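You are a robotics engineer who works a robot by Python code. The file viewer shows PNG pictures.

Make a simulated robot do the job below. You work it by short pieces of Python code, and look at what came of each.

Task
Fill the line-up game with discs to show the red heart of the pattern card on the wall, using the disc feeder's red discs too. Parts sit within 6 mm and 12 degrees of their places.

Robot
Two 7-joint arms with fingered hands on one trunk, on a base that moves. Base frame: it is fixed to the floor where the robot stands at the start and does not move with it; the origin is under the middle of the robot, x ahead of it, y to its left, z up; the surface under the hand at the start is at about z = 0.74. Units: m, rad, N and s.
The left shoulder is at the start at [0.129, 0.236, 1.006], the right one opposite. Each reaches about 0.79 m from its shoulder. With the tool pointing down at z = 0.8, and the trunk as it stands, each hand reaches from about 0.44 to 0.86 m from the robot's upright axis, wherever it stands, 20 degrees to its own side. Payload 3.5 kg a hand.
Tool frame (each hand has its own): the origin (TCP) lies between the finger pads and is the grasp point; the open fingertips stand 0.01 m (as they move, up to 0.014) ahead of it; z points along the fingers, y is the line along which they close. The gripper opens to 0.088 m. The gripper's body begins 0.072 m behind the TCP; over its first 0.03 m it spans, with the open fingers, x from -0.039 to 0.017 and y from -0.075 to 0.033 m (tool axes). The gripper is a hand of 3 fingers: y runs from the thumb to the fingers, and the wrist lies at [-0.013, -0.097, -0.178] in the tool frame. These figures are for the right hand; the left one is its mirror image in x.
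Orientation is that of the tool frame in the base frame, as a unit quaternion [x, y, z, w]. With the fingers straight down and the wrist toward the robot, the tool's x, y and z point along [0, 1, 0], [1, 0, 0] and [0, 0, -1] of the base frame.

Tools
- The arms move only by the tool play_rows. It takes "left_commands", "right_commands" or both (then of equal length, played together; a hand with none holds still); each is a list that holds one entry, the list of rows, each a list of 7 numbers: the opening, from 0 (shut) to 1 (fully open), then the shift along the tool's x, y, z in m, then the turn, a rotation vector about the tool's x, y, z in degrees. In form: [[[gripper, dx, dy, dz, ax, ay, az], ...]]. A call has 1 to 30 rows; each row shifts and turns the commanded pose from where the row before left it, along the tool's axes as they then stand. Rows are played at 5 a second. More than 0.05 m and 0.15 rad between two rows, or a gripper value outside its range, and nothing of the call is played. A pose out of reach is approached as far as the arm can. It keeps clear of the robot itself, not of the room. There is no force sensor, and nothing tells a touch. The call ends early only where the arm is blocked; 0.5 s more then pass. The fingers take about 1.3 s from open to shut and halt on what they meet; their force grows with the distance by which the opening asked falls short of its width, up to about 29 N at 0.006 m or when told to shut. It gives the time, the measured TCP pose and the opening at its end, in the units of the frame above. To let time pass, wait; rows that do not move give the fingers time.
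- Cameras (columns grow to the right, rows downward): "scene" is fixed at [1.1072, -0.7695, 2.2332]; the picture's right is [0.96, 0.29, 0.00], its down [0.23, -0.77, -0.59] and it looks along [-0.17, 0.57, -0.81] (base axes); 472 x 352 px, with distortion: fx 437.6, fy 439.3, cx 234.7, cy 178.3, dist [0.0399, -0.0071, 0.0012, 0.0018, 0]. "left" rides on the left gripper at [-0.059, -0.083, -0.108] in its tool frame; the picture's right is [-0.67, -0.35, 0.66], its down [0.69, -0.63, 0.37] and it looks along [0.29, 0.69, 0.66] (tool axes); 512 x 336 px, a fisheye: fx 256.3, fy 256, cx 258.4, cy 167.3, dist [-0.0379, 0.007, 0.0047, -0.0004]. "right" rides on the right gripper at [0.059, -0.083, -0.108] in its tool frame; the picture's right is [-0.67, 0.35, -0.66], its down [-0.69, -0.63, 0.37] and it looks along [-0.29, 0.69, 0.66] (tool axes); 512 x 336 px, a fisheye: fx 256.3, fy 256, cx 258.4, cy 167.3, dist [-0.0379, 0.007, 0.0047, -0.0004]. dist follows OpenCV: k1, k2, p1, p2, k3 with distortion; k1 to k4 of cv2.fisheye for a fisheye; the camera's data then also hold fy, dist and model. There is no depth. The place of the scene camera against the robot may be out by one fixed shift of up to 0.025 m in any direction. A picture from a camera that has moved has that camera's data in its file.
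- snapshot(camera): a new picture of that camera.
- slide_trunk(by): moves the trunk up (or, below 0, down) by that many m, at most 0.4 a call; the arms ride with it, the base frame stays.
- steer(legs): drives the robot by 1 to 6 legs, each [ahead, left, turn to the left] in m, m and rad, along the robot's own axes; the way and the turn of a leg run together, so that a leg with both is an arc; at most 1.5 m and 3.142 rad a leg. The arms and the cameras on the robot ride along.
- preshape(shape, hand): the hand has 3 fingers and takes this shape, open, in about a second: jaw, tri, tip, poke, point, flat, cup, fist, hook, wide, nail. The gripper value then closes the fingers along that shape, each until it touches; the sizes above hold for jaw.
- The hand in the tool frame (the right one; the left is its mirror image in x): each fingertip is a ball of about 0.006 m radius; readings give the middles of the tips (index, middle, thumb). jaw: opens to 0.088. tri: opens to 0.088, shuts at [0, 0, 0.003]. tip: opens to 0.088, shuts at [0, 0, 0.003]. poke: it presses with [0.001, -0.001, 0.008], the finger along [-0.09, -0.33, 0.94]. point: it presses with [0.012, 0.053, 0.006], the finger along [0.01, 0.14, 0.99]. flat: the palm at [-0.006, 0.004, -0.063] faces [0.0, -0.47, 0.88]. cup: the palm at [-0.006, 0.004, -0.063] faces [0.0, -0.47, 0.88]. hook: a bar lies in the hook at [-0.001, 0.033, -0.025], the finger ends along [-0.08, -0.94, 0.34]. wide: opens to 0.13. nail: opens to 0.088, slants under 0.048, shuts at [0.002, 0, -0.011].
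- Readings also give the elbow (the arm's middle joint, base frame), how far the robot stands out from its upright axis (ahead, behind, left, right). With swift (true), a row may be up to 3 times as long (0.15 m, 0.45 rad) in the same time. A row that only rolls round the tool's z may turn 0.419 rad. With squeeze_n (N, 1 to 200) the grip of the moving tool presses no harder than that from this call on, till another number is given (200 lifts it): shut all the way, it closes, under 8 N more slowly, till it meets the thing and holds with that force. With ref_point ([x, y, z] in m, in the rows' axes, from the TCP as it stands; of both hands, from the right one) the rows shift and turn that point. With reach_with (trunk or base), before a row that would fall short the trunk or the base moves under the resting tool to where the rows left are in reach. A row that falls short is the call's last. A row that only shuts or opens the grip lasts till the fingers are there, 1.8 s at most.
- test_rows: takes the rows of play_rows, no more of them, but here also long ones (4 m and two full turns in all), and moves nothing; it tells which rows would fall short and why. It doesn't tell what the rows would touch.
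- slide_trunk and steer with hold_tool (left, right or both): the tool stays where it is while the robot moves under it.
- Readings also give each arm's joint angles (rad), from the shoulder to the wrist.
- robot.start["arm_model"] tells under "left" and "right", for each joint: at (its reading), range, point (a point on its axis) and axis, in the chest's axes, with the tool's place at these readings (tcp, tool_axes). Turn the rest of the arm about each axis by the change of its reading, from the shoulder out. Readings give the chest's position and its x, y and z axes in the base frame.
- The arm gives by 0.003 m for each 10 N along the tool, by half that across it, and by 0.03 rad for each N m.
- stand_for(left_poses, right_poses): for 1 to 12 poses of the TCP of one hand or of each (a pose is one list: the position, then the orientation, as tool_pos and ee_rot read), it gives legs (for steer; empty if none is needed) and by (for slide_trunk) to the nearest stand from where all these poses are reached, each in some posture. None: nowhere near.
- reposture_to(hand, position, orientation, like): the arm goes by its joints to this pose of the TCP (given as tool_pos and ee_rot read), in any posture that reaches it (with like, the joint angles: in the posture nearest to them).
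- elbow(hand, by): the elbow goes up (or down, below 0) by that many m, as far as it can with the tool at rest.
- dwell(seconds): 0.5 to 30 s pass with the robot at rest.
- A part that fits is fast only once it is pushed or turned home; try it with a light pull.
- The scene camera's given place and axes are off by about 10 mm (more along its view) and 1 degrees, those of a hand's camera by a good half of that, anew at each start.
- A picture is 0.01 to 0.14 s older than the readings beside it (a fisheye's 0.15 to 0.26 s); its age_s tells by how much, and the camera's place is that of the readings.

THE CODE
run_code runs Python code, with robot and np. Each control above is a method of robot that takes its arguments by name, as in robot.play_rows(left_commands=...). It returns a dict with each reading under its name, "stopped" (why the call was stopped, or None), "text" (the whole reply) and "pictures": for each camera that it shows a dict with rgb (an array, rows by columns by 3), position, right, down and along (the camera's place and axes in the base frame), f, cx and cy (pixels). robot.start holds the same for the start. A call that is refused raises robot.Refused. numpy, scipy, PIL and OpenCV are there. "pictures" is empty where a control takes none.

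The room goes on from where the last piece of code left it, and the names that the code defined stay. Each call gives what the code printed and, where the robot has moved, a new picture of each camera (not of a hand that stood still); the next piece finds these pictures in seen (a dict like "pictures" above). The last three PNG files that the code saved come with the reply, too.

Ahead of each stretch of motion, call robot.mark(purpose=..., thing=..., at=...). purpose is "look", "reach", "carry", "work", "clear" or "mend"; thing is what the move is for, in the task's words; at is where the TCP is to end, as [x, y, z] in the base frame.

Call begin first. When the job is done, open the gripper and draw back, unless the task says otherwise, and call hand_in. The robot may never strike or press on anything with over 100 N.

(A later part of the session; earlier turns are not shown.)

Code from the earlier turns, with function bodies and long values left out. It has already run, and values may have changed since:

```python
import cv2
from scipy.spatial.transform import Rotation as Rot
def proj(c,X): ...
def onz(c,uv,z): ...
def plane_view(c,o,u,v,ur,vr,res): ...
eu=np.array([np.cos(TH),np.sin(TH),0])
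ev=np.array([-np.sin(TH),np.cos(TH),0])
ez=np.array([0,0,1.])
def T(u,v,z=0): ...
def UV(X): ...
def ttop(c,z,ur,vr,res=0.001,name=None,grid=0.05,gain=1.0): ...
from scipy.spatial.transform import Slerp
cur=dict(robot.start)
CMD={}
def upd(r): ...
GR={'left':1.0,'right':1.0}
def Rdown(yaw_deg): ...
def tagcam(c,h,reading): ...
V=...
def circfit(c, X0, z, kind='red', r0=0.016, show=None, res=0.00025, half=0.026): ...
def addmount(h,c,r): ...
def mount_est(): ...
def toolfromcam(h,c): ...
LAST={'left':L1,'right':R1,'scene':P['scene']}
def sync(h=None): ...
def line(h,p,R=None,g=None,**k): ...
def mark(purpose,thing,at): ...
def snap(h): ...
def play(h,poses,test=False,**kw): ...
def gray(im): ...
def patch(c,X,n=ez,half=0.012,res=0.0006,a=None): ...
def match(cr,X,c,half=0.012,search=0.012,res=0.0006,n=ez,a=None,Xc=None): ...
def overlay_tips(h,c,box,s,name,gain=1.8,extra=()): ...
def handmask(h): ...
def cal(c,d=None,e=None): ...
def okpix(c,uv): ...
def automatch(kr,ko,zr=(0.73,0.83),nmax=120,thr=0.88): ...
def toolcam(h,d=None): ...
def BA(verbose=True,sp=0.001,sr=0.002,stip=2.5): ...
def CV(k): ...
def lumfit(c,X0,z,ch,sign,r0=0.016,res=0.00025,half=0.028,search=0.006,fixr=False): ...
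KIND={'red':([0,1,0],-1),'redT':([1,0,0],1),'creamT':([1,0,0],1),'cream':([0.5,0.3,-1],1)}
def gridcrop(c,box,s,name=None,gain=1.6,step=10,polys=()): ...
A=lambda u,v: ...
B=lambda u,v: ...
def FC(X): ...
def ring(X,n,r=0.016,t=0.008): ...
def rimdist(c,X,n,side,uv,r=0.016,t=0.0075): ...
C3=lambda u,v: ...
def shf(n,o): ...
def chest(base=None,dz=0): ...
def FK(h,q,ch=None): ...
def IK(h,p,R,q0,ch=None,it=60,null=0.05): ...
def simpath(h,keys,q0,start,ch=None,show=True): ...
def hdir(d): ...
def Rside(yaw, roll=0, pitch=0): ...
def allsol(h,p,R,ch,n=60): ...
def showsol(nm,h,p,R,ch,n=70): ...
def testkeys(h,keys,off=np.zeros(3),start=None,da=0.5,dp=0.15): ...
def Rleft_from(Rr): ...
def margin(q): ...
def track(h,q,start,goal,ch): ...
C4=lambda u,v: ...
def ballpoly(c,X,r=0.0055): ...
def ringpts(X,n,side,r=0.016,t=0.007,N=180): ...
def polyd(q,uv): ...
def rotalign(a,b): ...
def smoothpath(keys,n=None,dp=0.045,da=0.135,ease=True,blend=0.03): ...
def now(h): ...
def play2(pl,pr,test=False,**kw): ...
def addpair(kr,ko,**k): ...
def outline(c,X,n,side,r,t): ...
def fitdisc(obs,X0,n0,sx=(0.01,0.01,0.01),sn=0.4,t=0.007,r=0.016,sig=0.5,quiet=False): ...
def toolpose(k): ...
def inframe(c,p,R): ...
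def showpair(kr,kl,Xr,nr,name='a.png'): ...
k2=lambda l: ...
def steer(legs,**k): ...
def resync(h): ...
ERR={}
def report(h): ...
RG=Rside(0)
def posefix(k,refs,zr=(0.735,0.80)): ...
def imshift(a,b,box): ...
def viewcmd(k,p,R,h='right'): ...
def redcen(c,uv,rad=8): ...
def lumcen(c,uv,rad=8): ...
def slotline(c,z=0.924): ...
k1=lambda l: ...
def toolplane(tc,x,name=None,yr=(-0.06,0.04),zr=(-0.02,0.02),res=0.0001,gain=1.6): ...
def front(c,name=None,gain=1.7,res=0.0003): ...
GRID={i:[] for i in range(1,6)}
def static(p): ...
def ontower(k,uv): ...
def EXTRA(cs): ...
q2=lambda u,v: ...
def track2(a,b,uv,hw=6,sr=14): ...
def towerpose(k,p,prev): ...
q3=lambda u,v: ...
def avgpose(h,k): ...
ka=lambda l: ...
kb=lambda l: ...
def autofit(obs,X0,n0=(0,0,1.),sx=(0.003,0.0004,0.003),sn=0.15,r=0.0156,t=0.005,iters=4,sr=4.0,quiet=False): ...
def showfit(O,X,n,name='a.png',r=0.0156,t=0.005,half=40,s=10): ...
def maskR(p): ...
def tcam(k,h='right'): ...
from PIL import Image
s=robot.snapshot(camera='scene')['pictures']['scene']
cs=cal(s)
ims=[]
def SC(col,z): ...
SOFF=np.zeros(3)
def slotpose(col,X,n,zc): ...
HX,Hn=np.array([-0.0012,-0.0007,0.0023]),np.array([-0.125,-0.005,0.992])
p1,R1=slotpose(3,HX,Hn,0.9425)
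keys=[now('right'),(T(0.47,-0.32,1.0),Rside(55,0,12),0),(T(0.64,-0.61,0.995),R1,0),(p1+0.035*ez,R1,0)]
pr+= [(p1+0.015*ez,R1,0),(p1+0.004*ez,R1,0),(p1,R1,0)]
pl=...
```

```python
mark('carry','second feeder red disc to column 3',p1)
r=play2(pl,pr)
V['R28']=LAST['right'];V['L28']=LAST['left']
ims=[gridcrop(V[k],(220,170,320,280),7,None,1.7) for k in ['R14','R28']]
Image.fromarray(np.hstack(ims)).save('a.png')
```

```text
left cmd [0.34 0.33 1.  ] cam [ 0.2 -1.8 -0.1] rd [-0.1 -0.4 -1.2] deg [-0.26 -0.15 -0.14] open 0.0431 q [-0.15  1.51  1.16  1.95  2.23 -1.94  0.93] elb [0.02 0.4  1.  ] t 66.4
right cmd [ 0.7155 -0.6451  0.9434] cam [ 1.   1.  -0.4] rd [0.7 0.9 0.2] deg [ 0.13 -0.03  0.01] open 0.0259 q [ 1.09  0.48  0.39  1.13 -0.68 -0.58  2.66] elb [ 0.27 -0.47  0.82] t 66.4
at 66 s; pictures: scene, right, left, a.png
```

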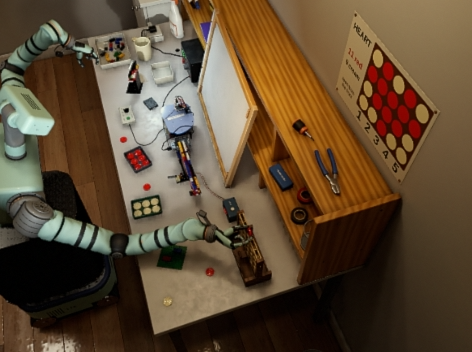

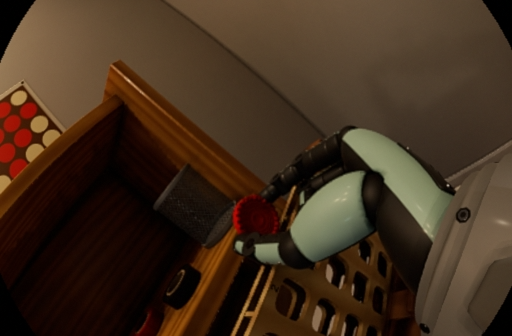

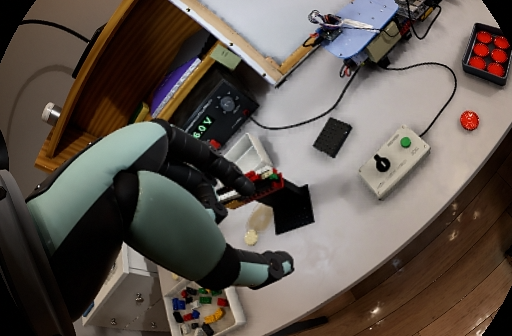

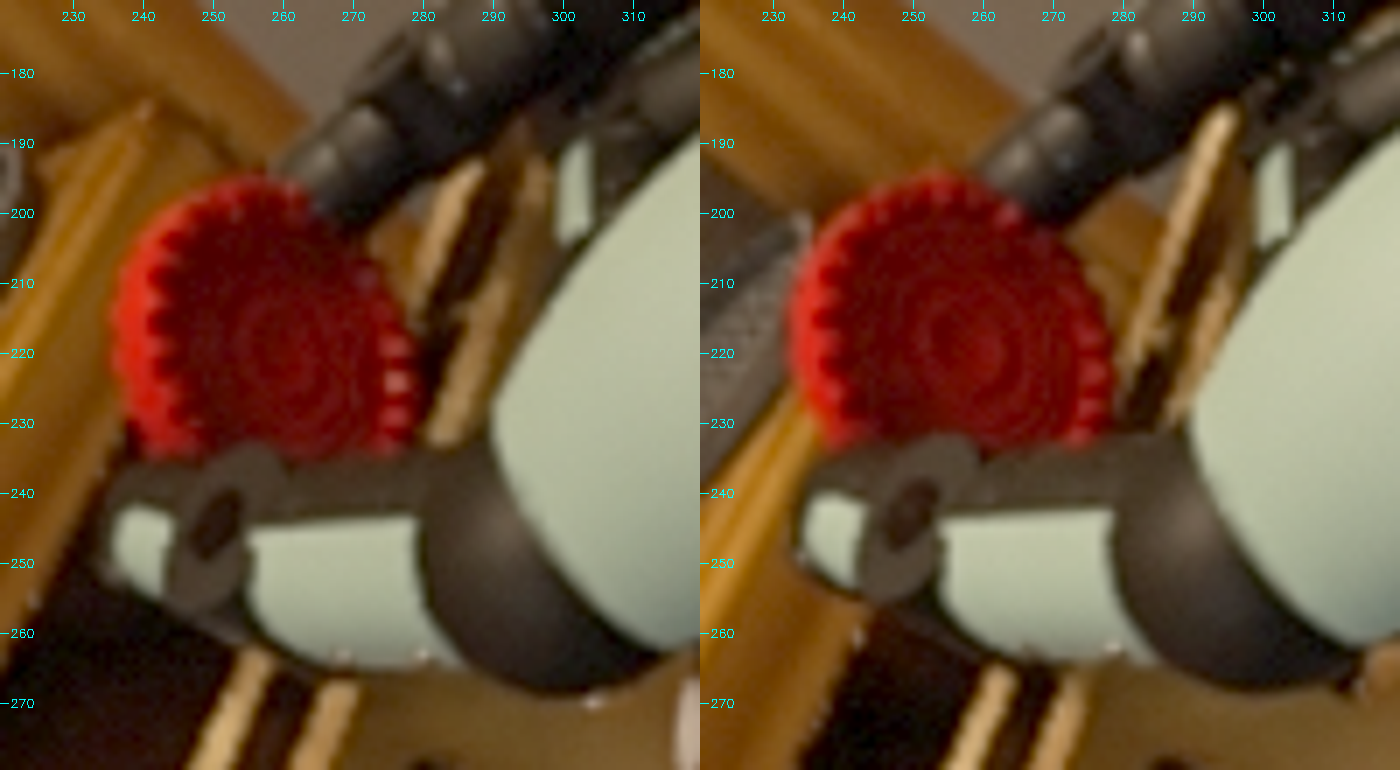

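```python
print(cur['right_fingertips'])
def topview(c,z=0.924,vr=(-0.75,-0.54),res=0.0002):
    im=plane_view(c,T(0,0,z),-ev,-eu,(-vr[1],-vr[0]),(-0.735,-0.70),res)
    im=np.clip(255*(im/255.)**(1/1.7),0,255).astype(np.uint8).copy()
    for u in (0.7139,0.7219):
        for x in range(0,im.shape[1],20): cv2.circle(im,(x,int(round((0.735-u)/res))),1,(0,255,255),-1)
    for i in range(6):
        x=int(round((vr[1]-(-0.6444-0.0365*(i-2.5)))/res));cv2.line(im,(x,30),(x,50),(0,255,0),1)
    return im
ims=[topview(cal(V[k])) for k in ['R12','R14','R15','R16','R28']]
Image.fromarray(np.vstack(ims)).save('a.png')
```

```text
[[0.0014, 0.0183, 0.0029], [-0.0072, -0.0023, -0.0509], [0.0009, -0.0208, 0.0029]]
at 66 s; pictures: a.png
```

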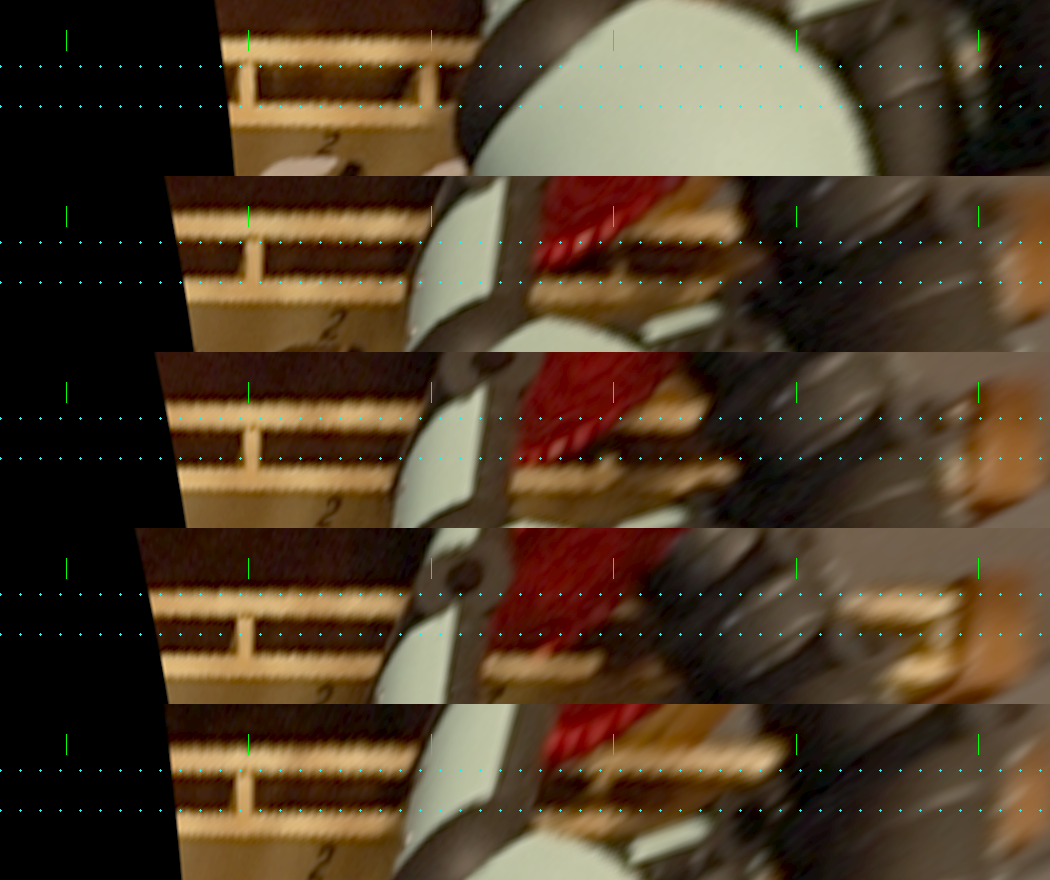

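```python
c1=snap('right');V['R29']=c1
print(V['R28']['age_s'],c1['age_s'],np.round(UV(V['R28']['position'])*1000,1),np.round(UV(c1['position'])*1000,1), np.round(UV(seen['right']['position'])*1000,1))
print(np.abs(c1['rgb'].astype(float)-V['R28']['rgb']).mean())
ims=[topview(cal(V['R28'])),topview(cal(c1)),topview(viewcmd('R29',*CMD['right']))]
G0=T(0.7169,-0.645,0)
for k,z in (('R14',0.9415),('R15',0.9365),('R16',0.9315)): ims.append(topview(viewcmd(k,G0+z*ez,RG)))
Image.fromarray(np.vstack(ims)).save('a.png')
print([V[k]['age_s'] for k in ['R12','R14','R15','R16']])
```

```text
0.219 0.219 [ 602.4 -560.8  987.7] [ 602.4 -560.8  987.7] [ 602.4 -560.8  987.7]
1.5791015625
[0.216, 0.204, 0.217, 0.231]
at 66 s; pictures: a.png
```

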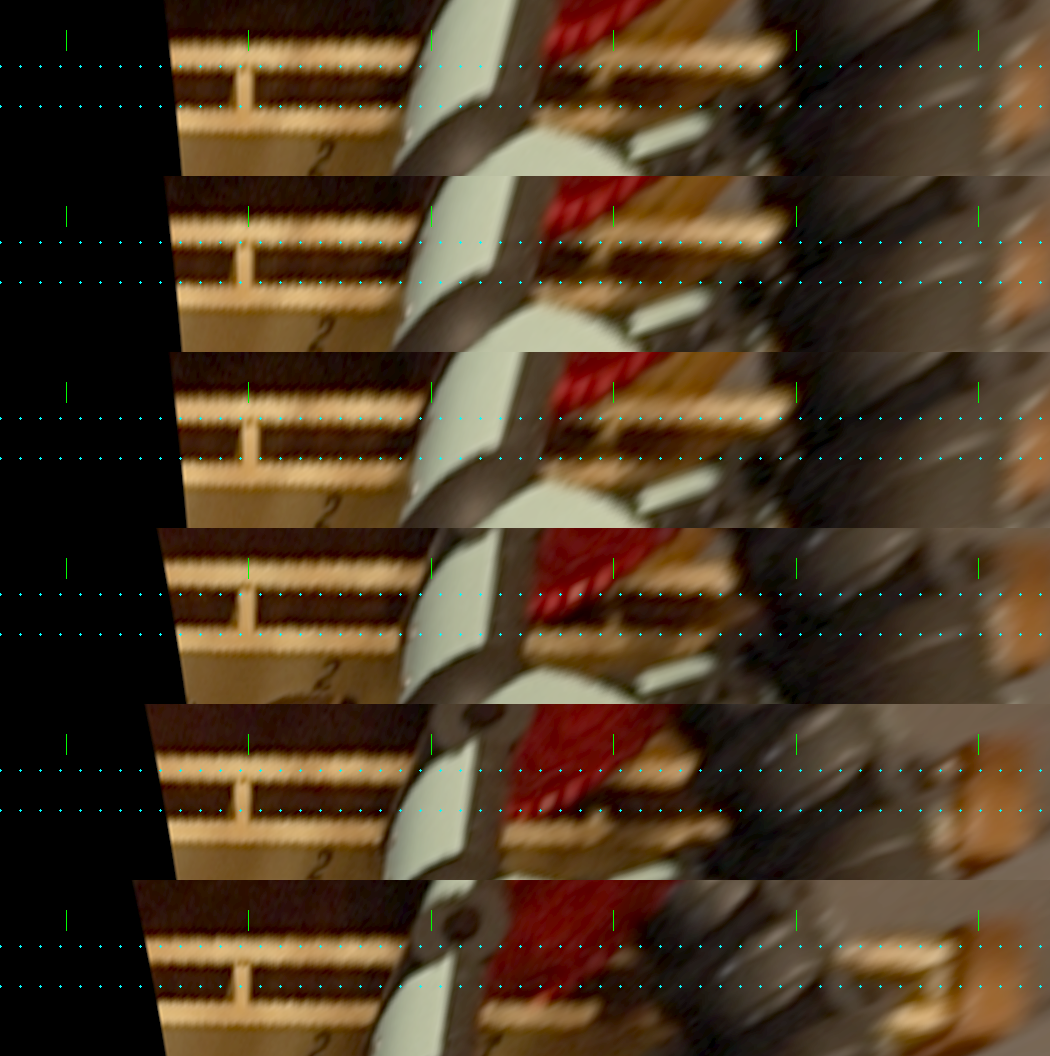

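```python
r=robot.dwell(seconds=0.5);upd(r);V['R30']=snap('right');report('right');print(cur['right_fingertips'])
ims=[topview(viewcmd('R29',*CMD['right'])),topview(viewcmd('R30',*CMD['right'])),topview(cal(V['R30']))]
Image.fromarray(np.vstack(ims)).save('a.png')
ims=[gridcrop(V[k],(220,170,320,280),7,None,1.7) for k in ['R29','R30']]
Image.fromarray(np.hstack(ims)).save('b.png')
```

```text
right cmd [ 0.7155 -0.6451  0.9434] cam [ 1.   1.  -0.4] rd [0.7 0.9 0.2] deg [ 0.12 -0.03  0.01] open 0.0259 q [ 1.09  0.48  0.39  1.13 -0.68 -0.58  2.66] elb [ 0.27 -0.47  0.82] t 66.9
[[0.0014, 0.0183, 0.0029], [-0.0072, -0.0023, -0.0509], [0.0009, -0.0208, 0.0029]]
at 67 s; pictures: scene, a.png, b.png
```

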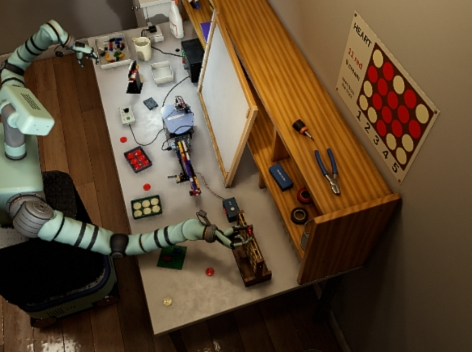

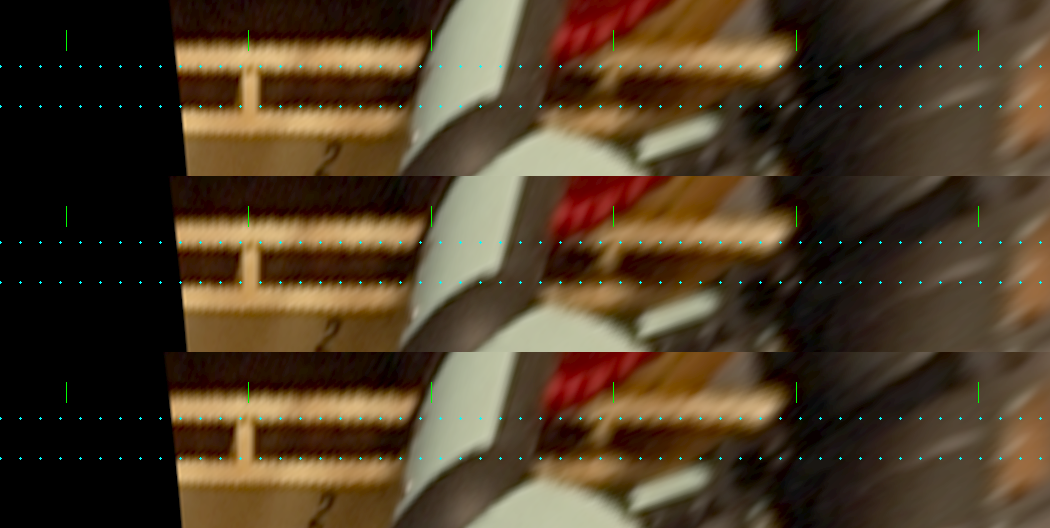

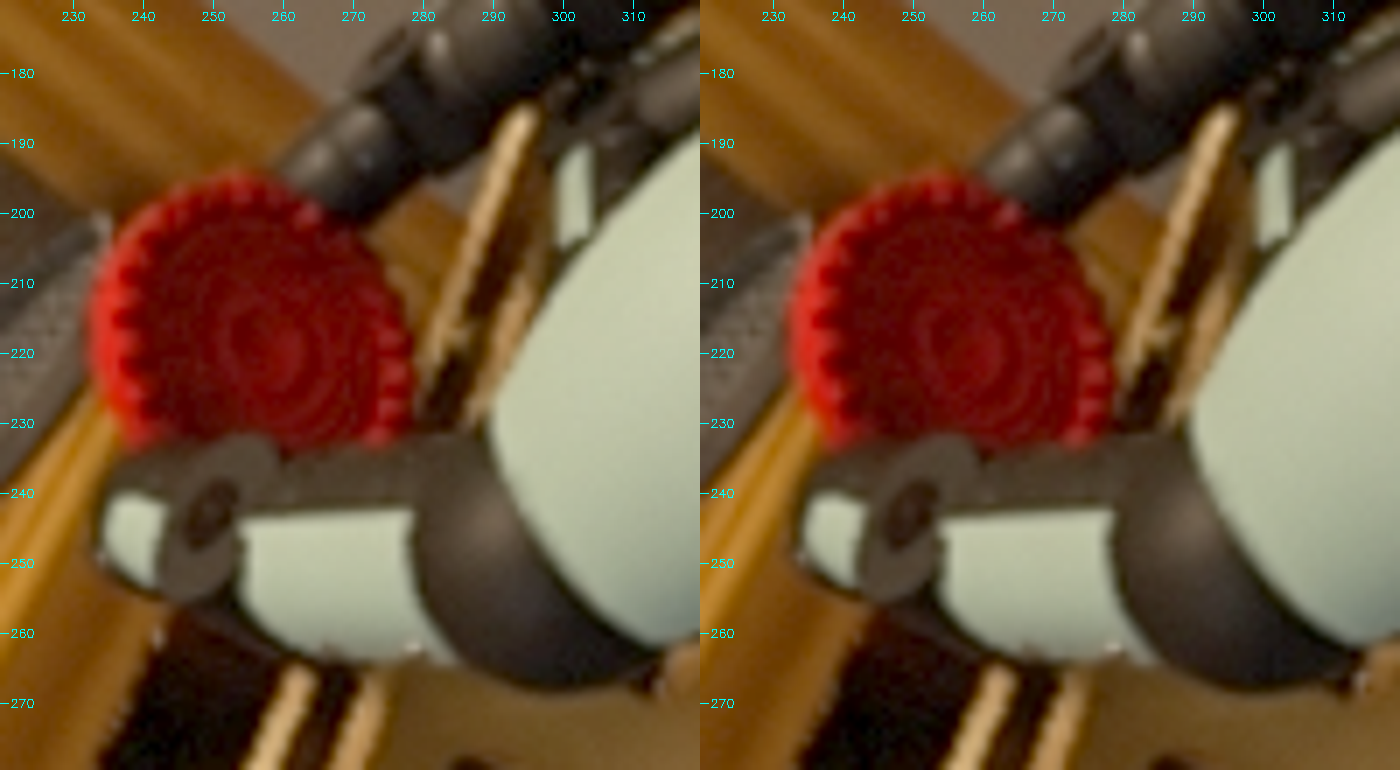

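```python
p2,_=slotpose(3,HX,Hn,0.9355)
mark('carry','second feeder red disc into column 3',p2)
r=play('right',line('right',p2,R1,n=2));V['R31']=LAST['right'];print(cur['right_fingertips'])
ims=[gridcrop(V[k],(220,170,320,280),7,None,1.7) for k in ['R30','R31']]
Image.fromarray(np.hstack(ims)).save('b.png')
ims=[topview(viewcmd('R30',p1,R1)),topview(viewcmd('R31',*CMD['right'])),topview(cal(V['R31']))]
Image.fromarray(np.vstack(ims)).save('a.png')
```

```text
right cmd [ 0.7155 -0.6451  0.9364] cam [0.8 0.  0.2] rd [1.8 0.7 2. ] deg [ 0.08 -0.1   0.  ] open 0.0259 q [ 1.1   0.44  0.45  1.11 -0.74 -0.53  2.62] elb [ 0.27 -0.47  0.82] t 67.5
[[0.0014, 0.0183, 0.0029], [-0.0072, -0.0023, -0.0509], [0.0009, -0.0208, 0.0029]]
at 68 s; pictures: scene, right, b.png, a.png
```

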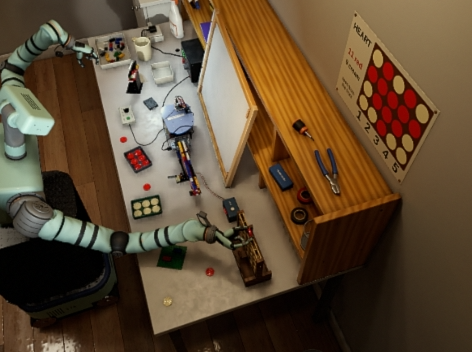

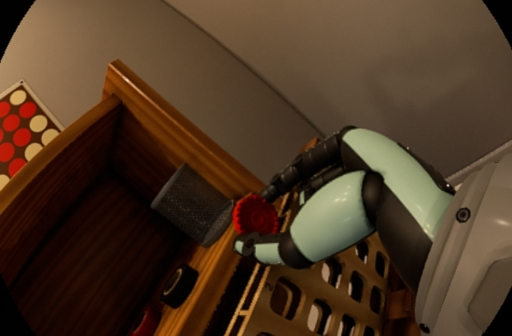

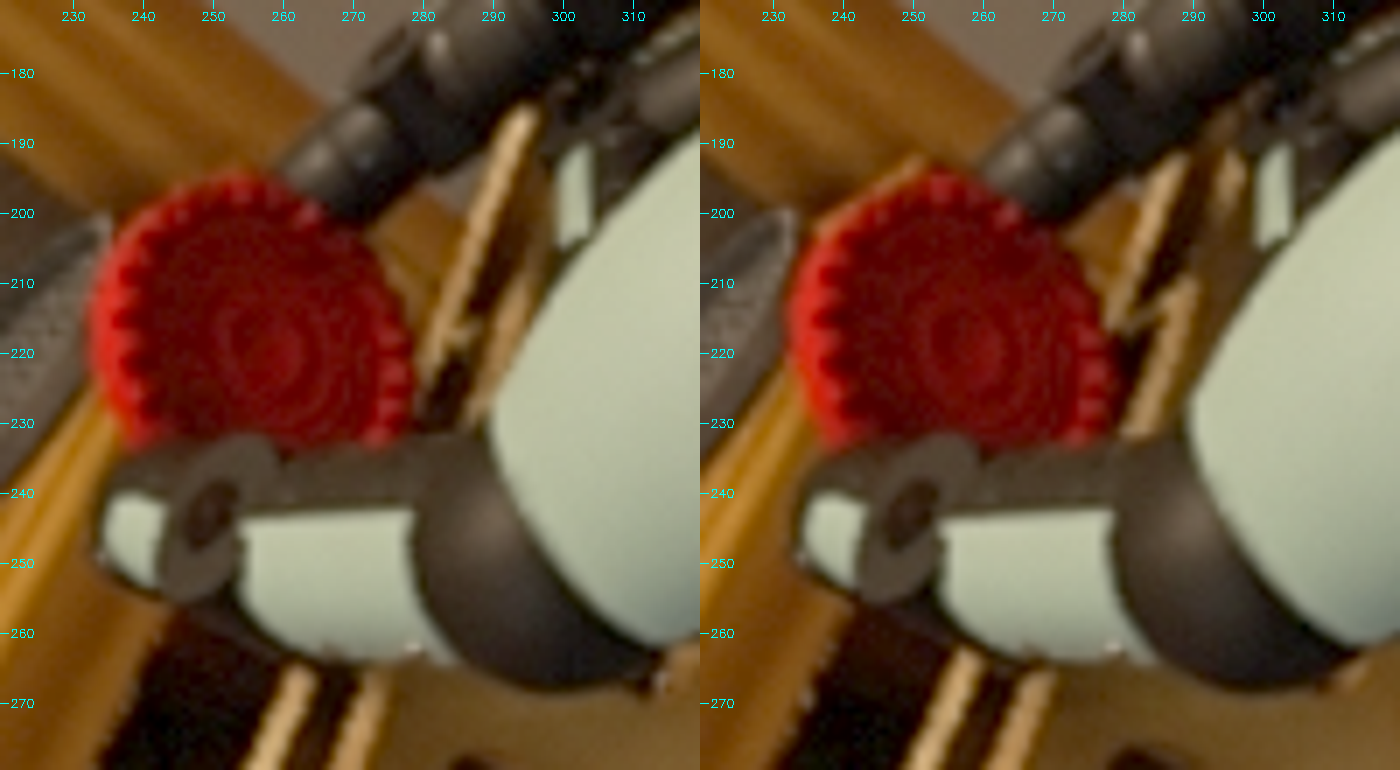

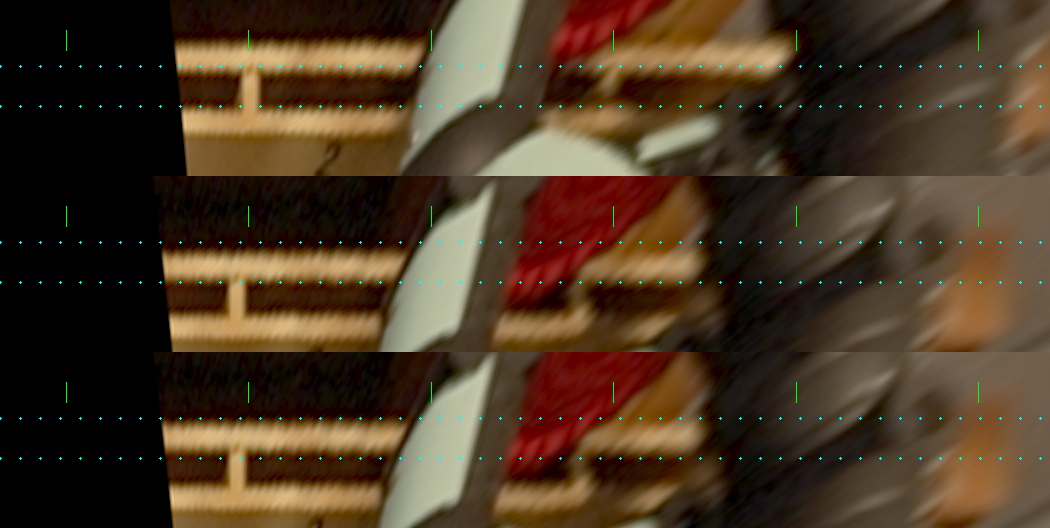

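```python
import time
time.sleep(0.4)
r=robot.snapshot(camera='right');print(r['clock'] if 'clock' in r else r.keys());c=r['pictures']['right'];c['hand']='right';V['R32']=c
print(c['age_s'],V['R31']['age_s'],np.round(UV(c['position'])*1000,1),np.round(UV(V['R31']['position'])*1000,1))
sn=dict(seen['right']);sn['hand']='right';V['R31b']=sn
ims=[topview(viewcmd(k,*CMD['right'])) for k in ['R31','R31b','R32']]
Image.fromarray(np.vstack(ims)).save('a.png')
ims=[gridcrop(V[k],(220,170,320,280),7,None,1.7) for k in ['R31','R32']]
Image.fromarray(np.hstack(ims)).save('b.png')
```

```text
dict_keys(['stopped', 'text', 'taken', 'pictures'])
0.23 0.23 [ 602.3 -561.7  981.2] [ 602.3 -561.7  981.2]
at 68 s; pictures: a.png, b.png
```

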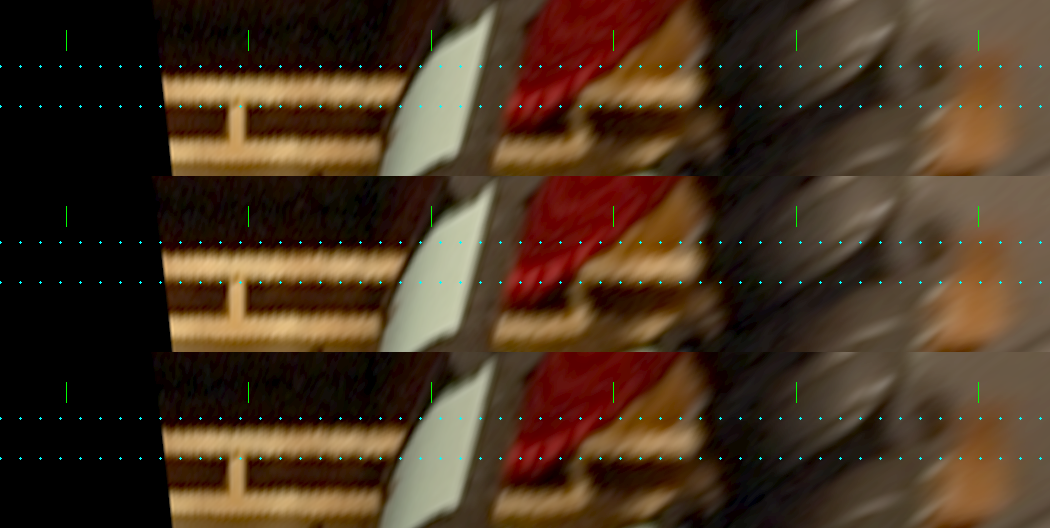

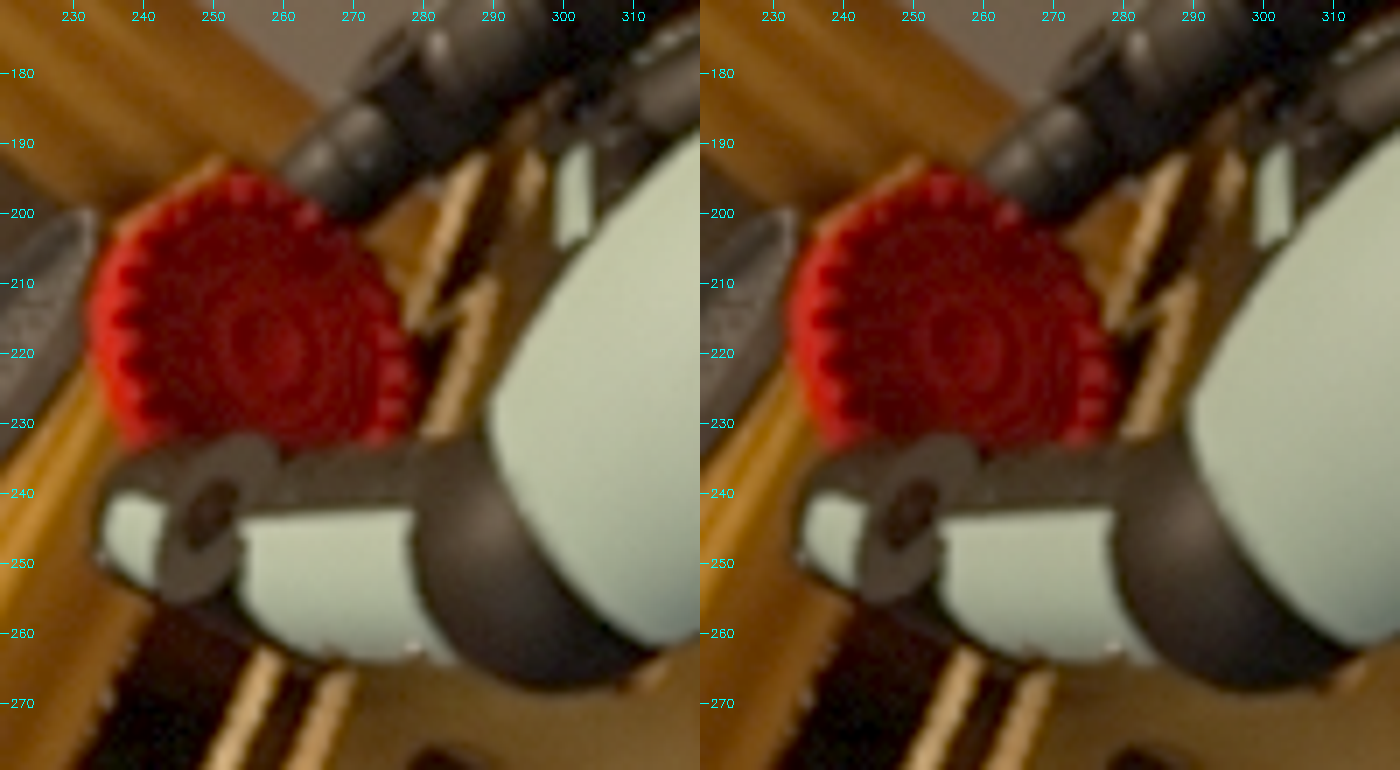

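```python
p3,_=slotpose(3,HX,Hn,0.9325)
r=play('right',[(p3,R1,0)]*3);V['R33']=LAST['right'];print(cur['right_fingertips'])
ims=[gridcrop(V[k],(220,170,320,280),7,None,1.7) for k in ['R16','R33']]
Image.fromarray(np.hstack(ims)).save('b.png')
ims=[topview(viewcmd('R30',p1,R1)),topview(viewcmd('R33',*CMD['right'])),topview(cal(V['R33']))]
Image.fromarray(np.vstack(ims)).save('a.png')
```

```text
right cmd [ 0.7155 -0.6451  0.9334] cam [ 1.  -1.2 -0.1] rd [ 1.1 -0.7  1.5] deg [ 0.12 -0.01 -0.01] open 0.0257 q [ 1.09  0.44  0.46  1.11 -0.75 -0.52  2.63] elb [ 0.28 -0.46  0.82] t 68.2
[[0.0014, 0.0183, 0.0029], [-0.0072, -0.0023, -0.0509], [0.0004, -0.0213, 0.0028]]
at 68 s; pictures: scene, b.png, a.png
```

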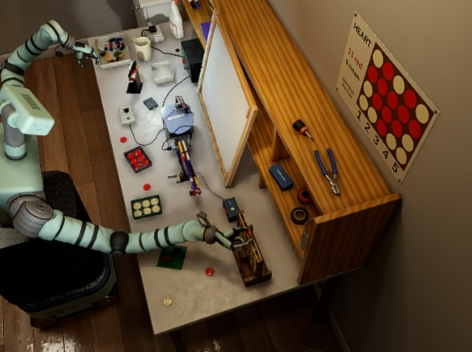

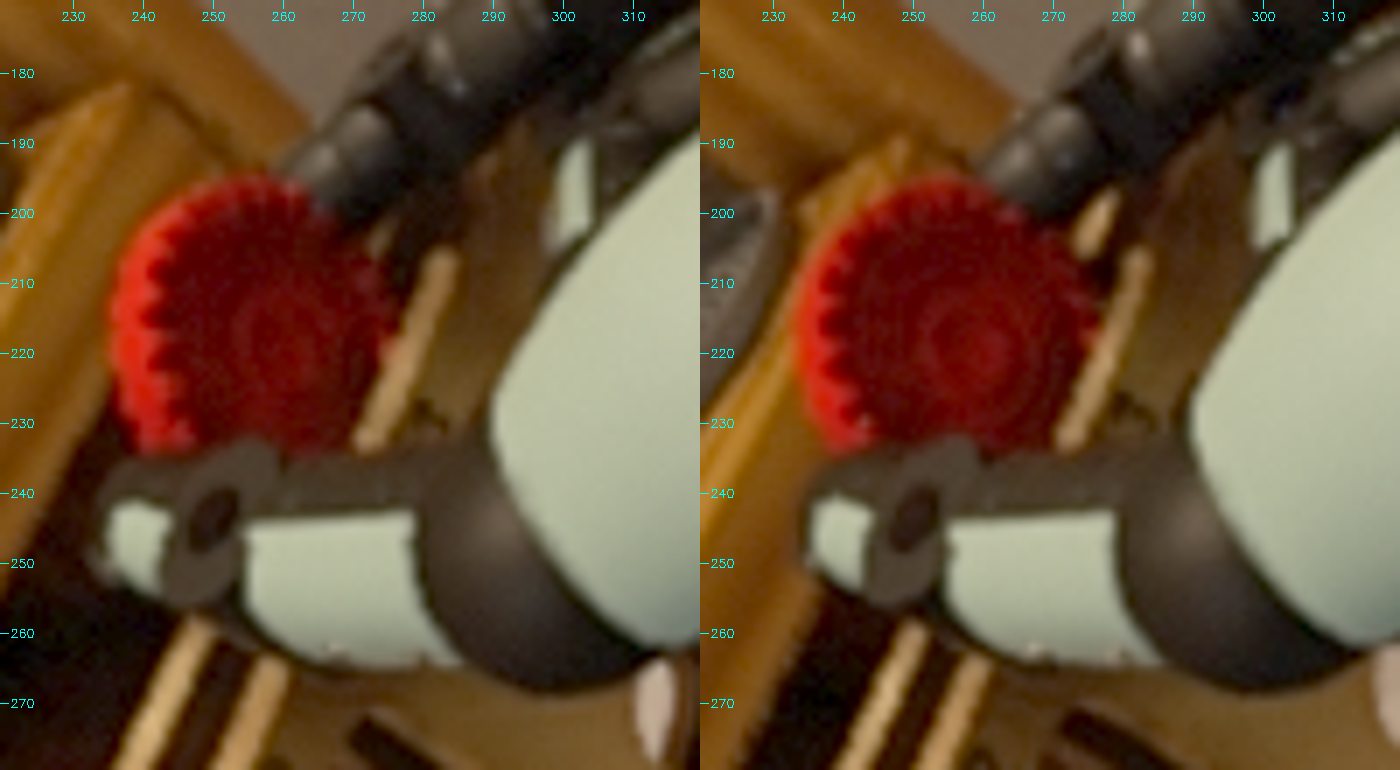

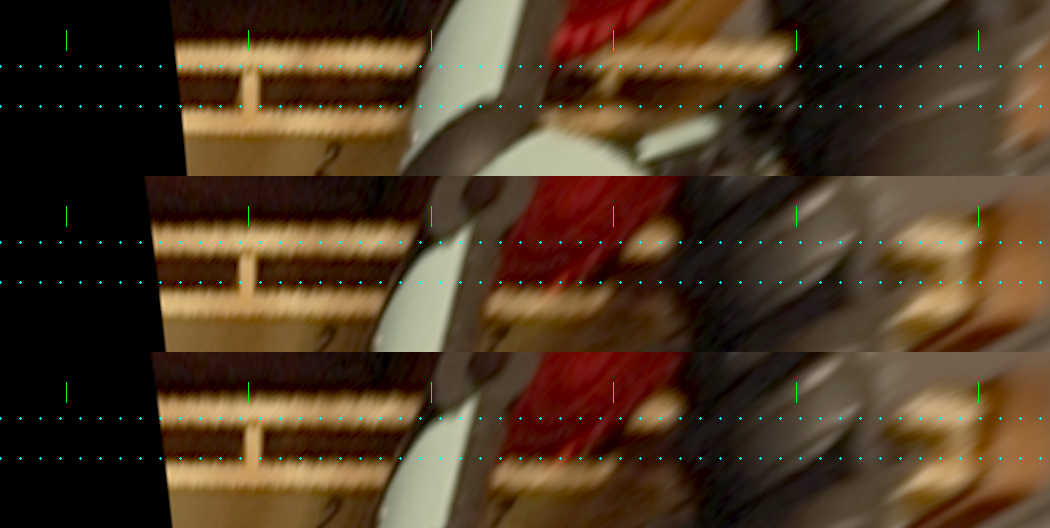

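```python
PB=T(0.566,-0.646,0)
for yaw in (-70,-55,-40,-25,0):
    print('yaw',yaw)
    Rm=Slerp([0,1],Rot.concatenate([R1,Rdown(yaw)]))
    keys=[('back',p3+T(-0.04,0,0.025),R1),('mid',T(0.59,-0.646,0.90),Rm(0.6)),('hov',PB+0.79*ez,Rdown(yaw)),('down',PB+0.749*ez,Rdown(yaw))]
    simpath('right',keys,cur['right_joint angles'],CMD['right'])
ims=[ttop(cal(V[k]),0.746,(0.35,0.8),(-0.8,-0.45),0.0008,None,0.05,1.5) for k in ['S27','R0']]
Image.fromarray(np.hstack(ims)).save('a.png')
```

```text
yaw -70
back     [ 0.99  0.42  0.48  1.37 -0.46 -0.65  2.39] worst 0.0000 elbow [ 0.26 -0.47  0.8 ] reach 0.491
mid      [ 1.01  0.54  0.52  1.63  0.44 -1.87  1.7 ] worst 0.0000 elbow [ 0.26 -0.5   0.82] reach 0.445
hov      [ 1.09  0.54  0.41  1.27  0.39 -2.14  1.51] worst 0.0000 elbow [ 0.28 -0.49  0.83] reach 0.508
down     [ 1.03  0.53  0.37  1.23  0.37 -2.03  1.52] worst 0.0000 elbow [ 0.26 -0.49  0.82] reach 0.512
yaw -55
back     [ 0.99  0.42  0.48  1.37 -0.46 -0.65  2.39] worst 0.0000 elbow [ 0.26 -0.47  0.8 ] reach 0.491
mid      [ 0.9   0.7   0.43  1.64  0.65 -1.76  1.66] worst 0.0000 elbow [ 0.23 -0.55  0.82] reach 0.442
hov      [ 0.97  0.72  0.22  1.35  0.74 -2.06  1.42] worst 0.0000 elbow [ 0.25 -0.54  0.84] reach 0.495
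down     [ 0.91  0.72  0.18  1.32  0.69 -1.93  1.41] worst 0.0000 elbow [ 0.23 -0.54  0.82] reach 0.500
yaw -40
back     [ 0.99  0.42  0.48  1.37 -0.46 -0.65  2.39] worst 0.0000 elbow [ 0.26 -0.47  0.8 ] reach 0.491
mid      [ 0.78  0.89  0.32  1.64  0.84 -1.55  1.6 ] worst 0.0000 elbow [ 0.19 -0.59  0.84] reach 0.443
hov      [ 0.89  0.96  0.03  1.38  1.03 -1.83  1.28] worst 0.0000 elbow [ 0.21 -0.59  0.87] reach 0.489
down     [ 0.84  0.93 -0.01  1.35  0.96 -1.71  1.25] worst 0.0000 elbow [ 0.21 -0.59  0.85] reach 0.494
yaw -25
back     [ 0.99  0.42  0.48  1.37 -0.46 -0.65  2.39] worst 0.0000 elbow [ 0.26 -0.47  0.8 ] reach 0.491
mid      [ 0.67  1.1   0.2   1.61  0.99 -1.25  1.5 ] worst 0.0000 elbow [ 0.16 -0.63  0.88] reach 0.449
hov      [ 0.86  1.17 -0.17  1.37  1.26 -1.53  1.03] worst 0.0000 elbow [ 0.19 -0.63  0.91] reach 0.491
down     [ 0.81  1.12 -0.18  1.35  1.17 -1.42  1.  ] worst 0.0000 elbow [ 0.19 -0.62  0.89] reach 0.495
yaw 0
back     [ 0.99  0.42  0.48  1.37 -0.46 -0.65  2.39] worst 0.0000 elbow [ 0.26 -0.47  0.8 ] reach 0.491
mid      [ 0.59  1.52 -0.18  1.51  1.3  -0.55  1.2 ] worst 0.0000 elbow [ 0.12 -0.67  0.98] reach 0.467
hov      [ 0.95  1.39 -0.51  1.26  1.69 -1.12  0.38] worst 0.0000 elbow [ 0.18 -0.65  0.96] reach 0.508
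down     [ 0.91  1.33 -0.52  1.23  1.63 -1.04  0.34] worst 0.0000 elbow [ 0.18 -0.64  0.94] reach 0.512
at 68 s; pictures: a.png
```

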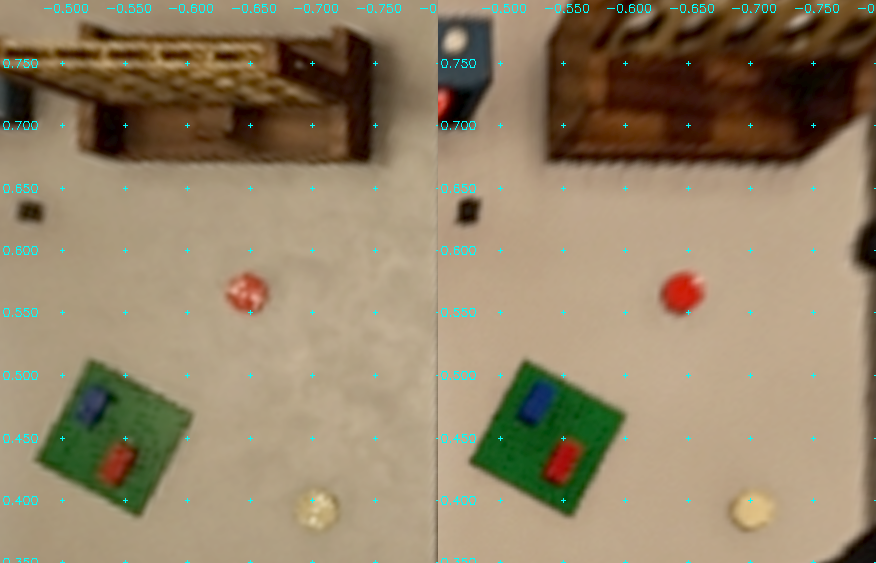

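```python
def rmix(Ra,Rb,t): return Slerp([0,1],Rot.concatenate([Ra,Rb]))(t)
def release(g=0.49):
    p,R=CMD['right'];mark('clear','let the disc drop into its column',p)
    r=robot.play_rows(right_commands=[[[g,0,0,0,0,0,0]]]);upd(r);GR['right']=g
    if r['stopped']: print(r['text'])
Rp=Rdown(-35)
keys=[(p3,R1,0.49),(p3+T(-0.008,0,0.012),R1,0.49),(p3+T(-0.06,0,0.015),rmix(R1,Rp,0.15),0.49),(T(0.585,-0.646,0.87),rmix(R1,Rp,0.8),0.49),(PB+0.785*ez,Rp,0.49)]
pr=smoothpath(keys,blend=0.03);pr+=[pr[-1]]
print(len(pr),play('right',pr,test=True))
release();GRID[3].append('r')
mark('reach','loose red disc in front of the game',PB+0.785*ez)
r=play('right',pr);V['R34']=LAST['right']
c=cal(V['R34']);X,rr,im=lumfit(c,PB,0.746,*KIND['red']);print(np.round(UV(X),4),rr)
c2=viewcmd('R34',*CMD['right']);X2,rr,im2=lumfit(c2,PB,0.746,*KIND['red']);print(np.round(UV(X2),4),rr)
Image.fromarray(np.hstack([im,im2])).resize((896,448)).save('a.png')
gridcrop(c,(160,120,400,336),4,'b.png',1.5)
```

```text
17 every row is in reach
right fingertips at the last pose, as now bent (base frame): [[0.855, -0.194, 0.783], [0.835, -0.202, 0.836], [0.816, -0.195, 0.783]]
right cmd [ 0.566 -0.646  0.785] cam [ 1.  -1.  -1.4] rd [ 0.9 -0.5  0.6] deg [ 0.13  0.15 -0.25] open 0.0431 q [ 0.87  1.08 -0.11  1.39  1.15 -1.69  1.24] elb [ 0.2  -0.62  0.89] t 73.5
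[ 0.5655 -0.6485  0.746 ] 0.016347984189758
[ 0.5649 -0.6486  0.746 ] 0.016549725969119043
at 73 s; pictures: scene, right, a.png, b.png
```

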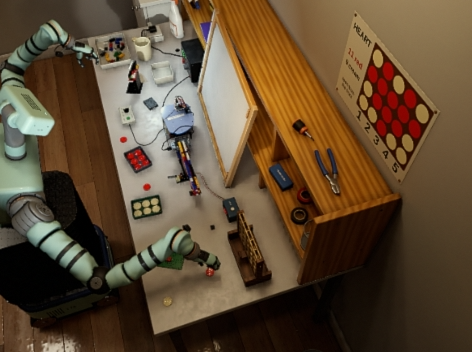

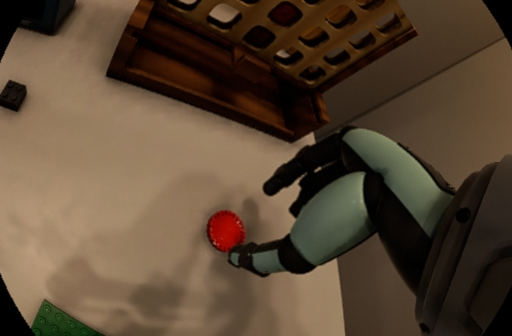

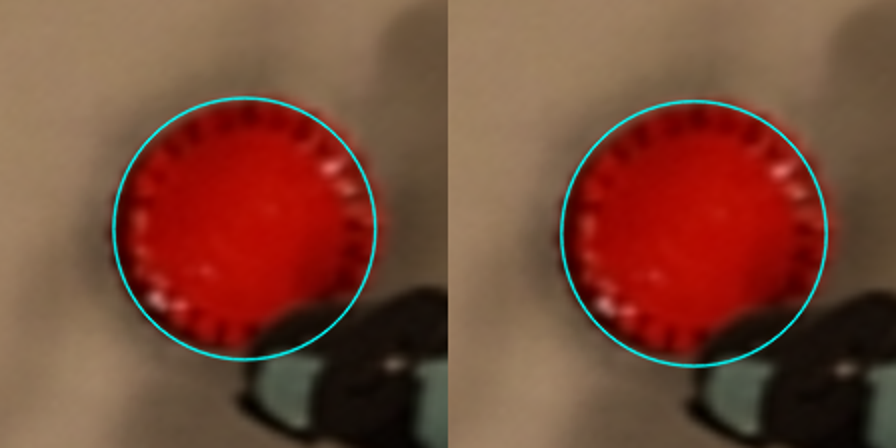

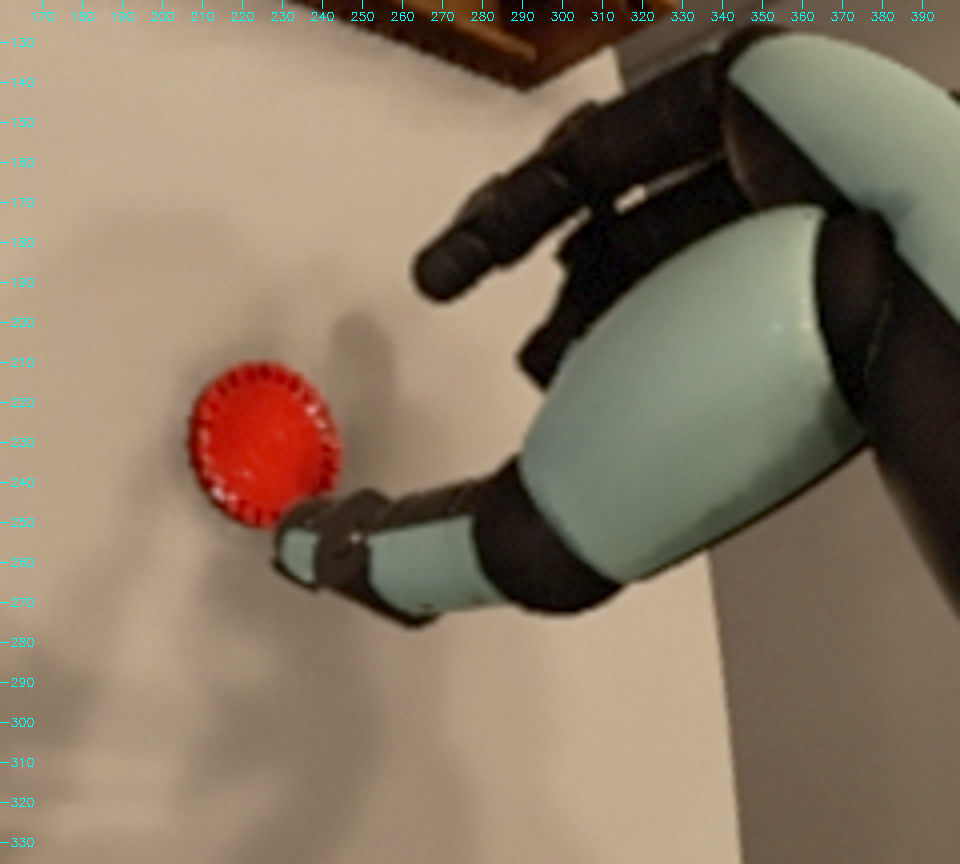

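```python
def maskOpen(p): return not(p[1]>240 and p[0]>226) and not(p[0]>260 and p[1]<198)
def flatfit(c,X0,z,mask=maskOpen,quiet=True,sr=4.0):
    X0=np.array([X0[0],X0[1],z]);X,n,O=autofit([(c,mask)],X0,(0,0,1.),sx=(0.006,0.006,0.00005),sn=0.002,quiet=quiet,sr=sr)
    return X,n,O
c=cal(V['R34']);c2=viewcmd('R34',*CMD['right'])
X,n,O=flatfit(c,X2,0.743,quiet=False);print(np.round(UV(X),4))
X2,n,O2=flatfit(c2,X2,0.743,quiet=False);print(np.round(UV(X2),4))
showfit(O2,X2,n,'a.png',half=30)
front(c,'b.png',2.0)
```

```text
disc [ 839.  -199.4  743. ] n [ 0.001 -0.001  1.   ] rms px 0.21 sd [0.1 0.1 0.1] [0.1 0.1]
[ 0.5661 -0.6505  0.743 ]
disc [ 838.6 -199.7  743. ] n [ 0.001 -0.001  1.   ] rms px 0.30 sd [0.1 0.1 0.1] [0.1 0.1]
[ 0.5656 -0.6506  0.743 ]
at 73 s; pictures: a.png, b.png
```

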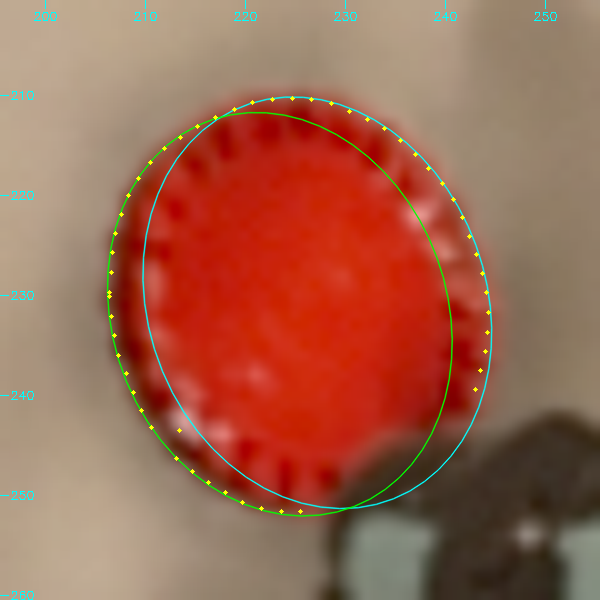

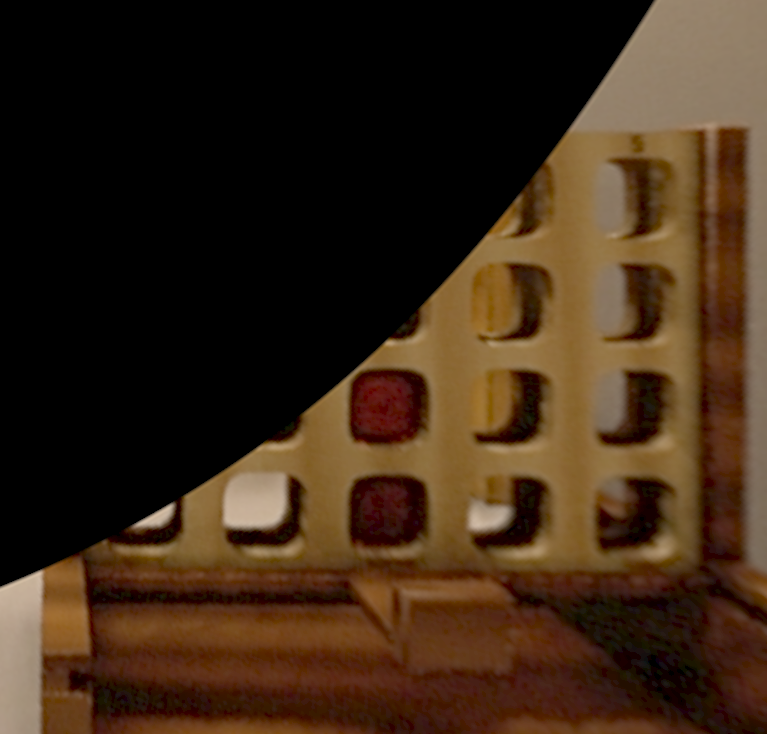

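```python
def grasppos(X,R,z,off=(0.0003,-0.001)):
    p=np.array([X[0],X[1],0])-R.apply([off[0],off[1],0]);p[2]=z;return p
pg=grasppos(X2,Rp,0.7492)
mark('reach','loose red disc in front of the game',pg)
ps=[(pg+0.020*ez,Rp,0.49),(pg+0.006*ez,Rp,0.49),(pg,Rp,0.49),(pg,Rp,0.49)]
r=play('right',ps);V['R35']=LAST['right'];print(cur['right_fingertips'])
tc=tcam('R35');ft=np.array(cur['right_fingertips'])
gridcrop(tc,(210,160,310,280),8,'a.png',1.6,polys=[ballpoly(tc,ft[0]),ballpoly(tc,ft[2])])
c2=viewcmd('R35',*CMD['right']);X3,n,O=flatfit(c2,X2,0.743,quiet=False);print(np.round(UV(X3),4),np.round(Rp.inv().apply(X3-pg)*1000,1))
```

```text
right cmd [ 0.5663 -0.6514  0.7492] cam [ 0.2 -0.3 -0.6] rd [-0.5  0.5  1.1] deg [-0.   -0.04 -0.26] open 0.0431 q [ 0.83  1.05 -0.12  1.36  1.08 -1.58  1.2 ] elb [ 0.2  -0.61  0.87] t 75.1
[[-0.0004, 0.027, 0.0035], [-0.0071, -0.0036, -0.0404], [-0.0002, -0.029, 0.0023]]
disc [ 838.8 -199.1  743. ] n [ 0.003 -0.003  1.   ] rms px 0.30 sd [0.1 0.1 0.1] [0.2 0.1]
[ 0.5661 -0.6501  0.743 ] [ 1.  -0.9  6.2]
at 75 s; pictures: scene, right, a.png
```

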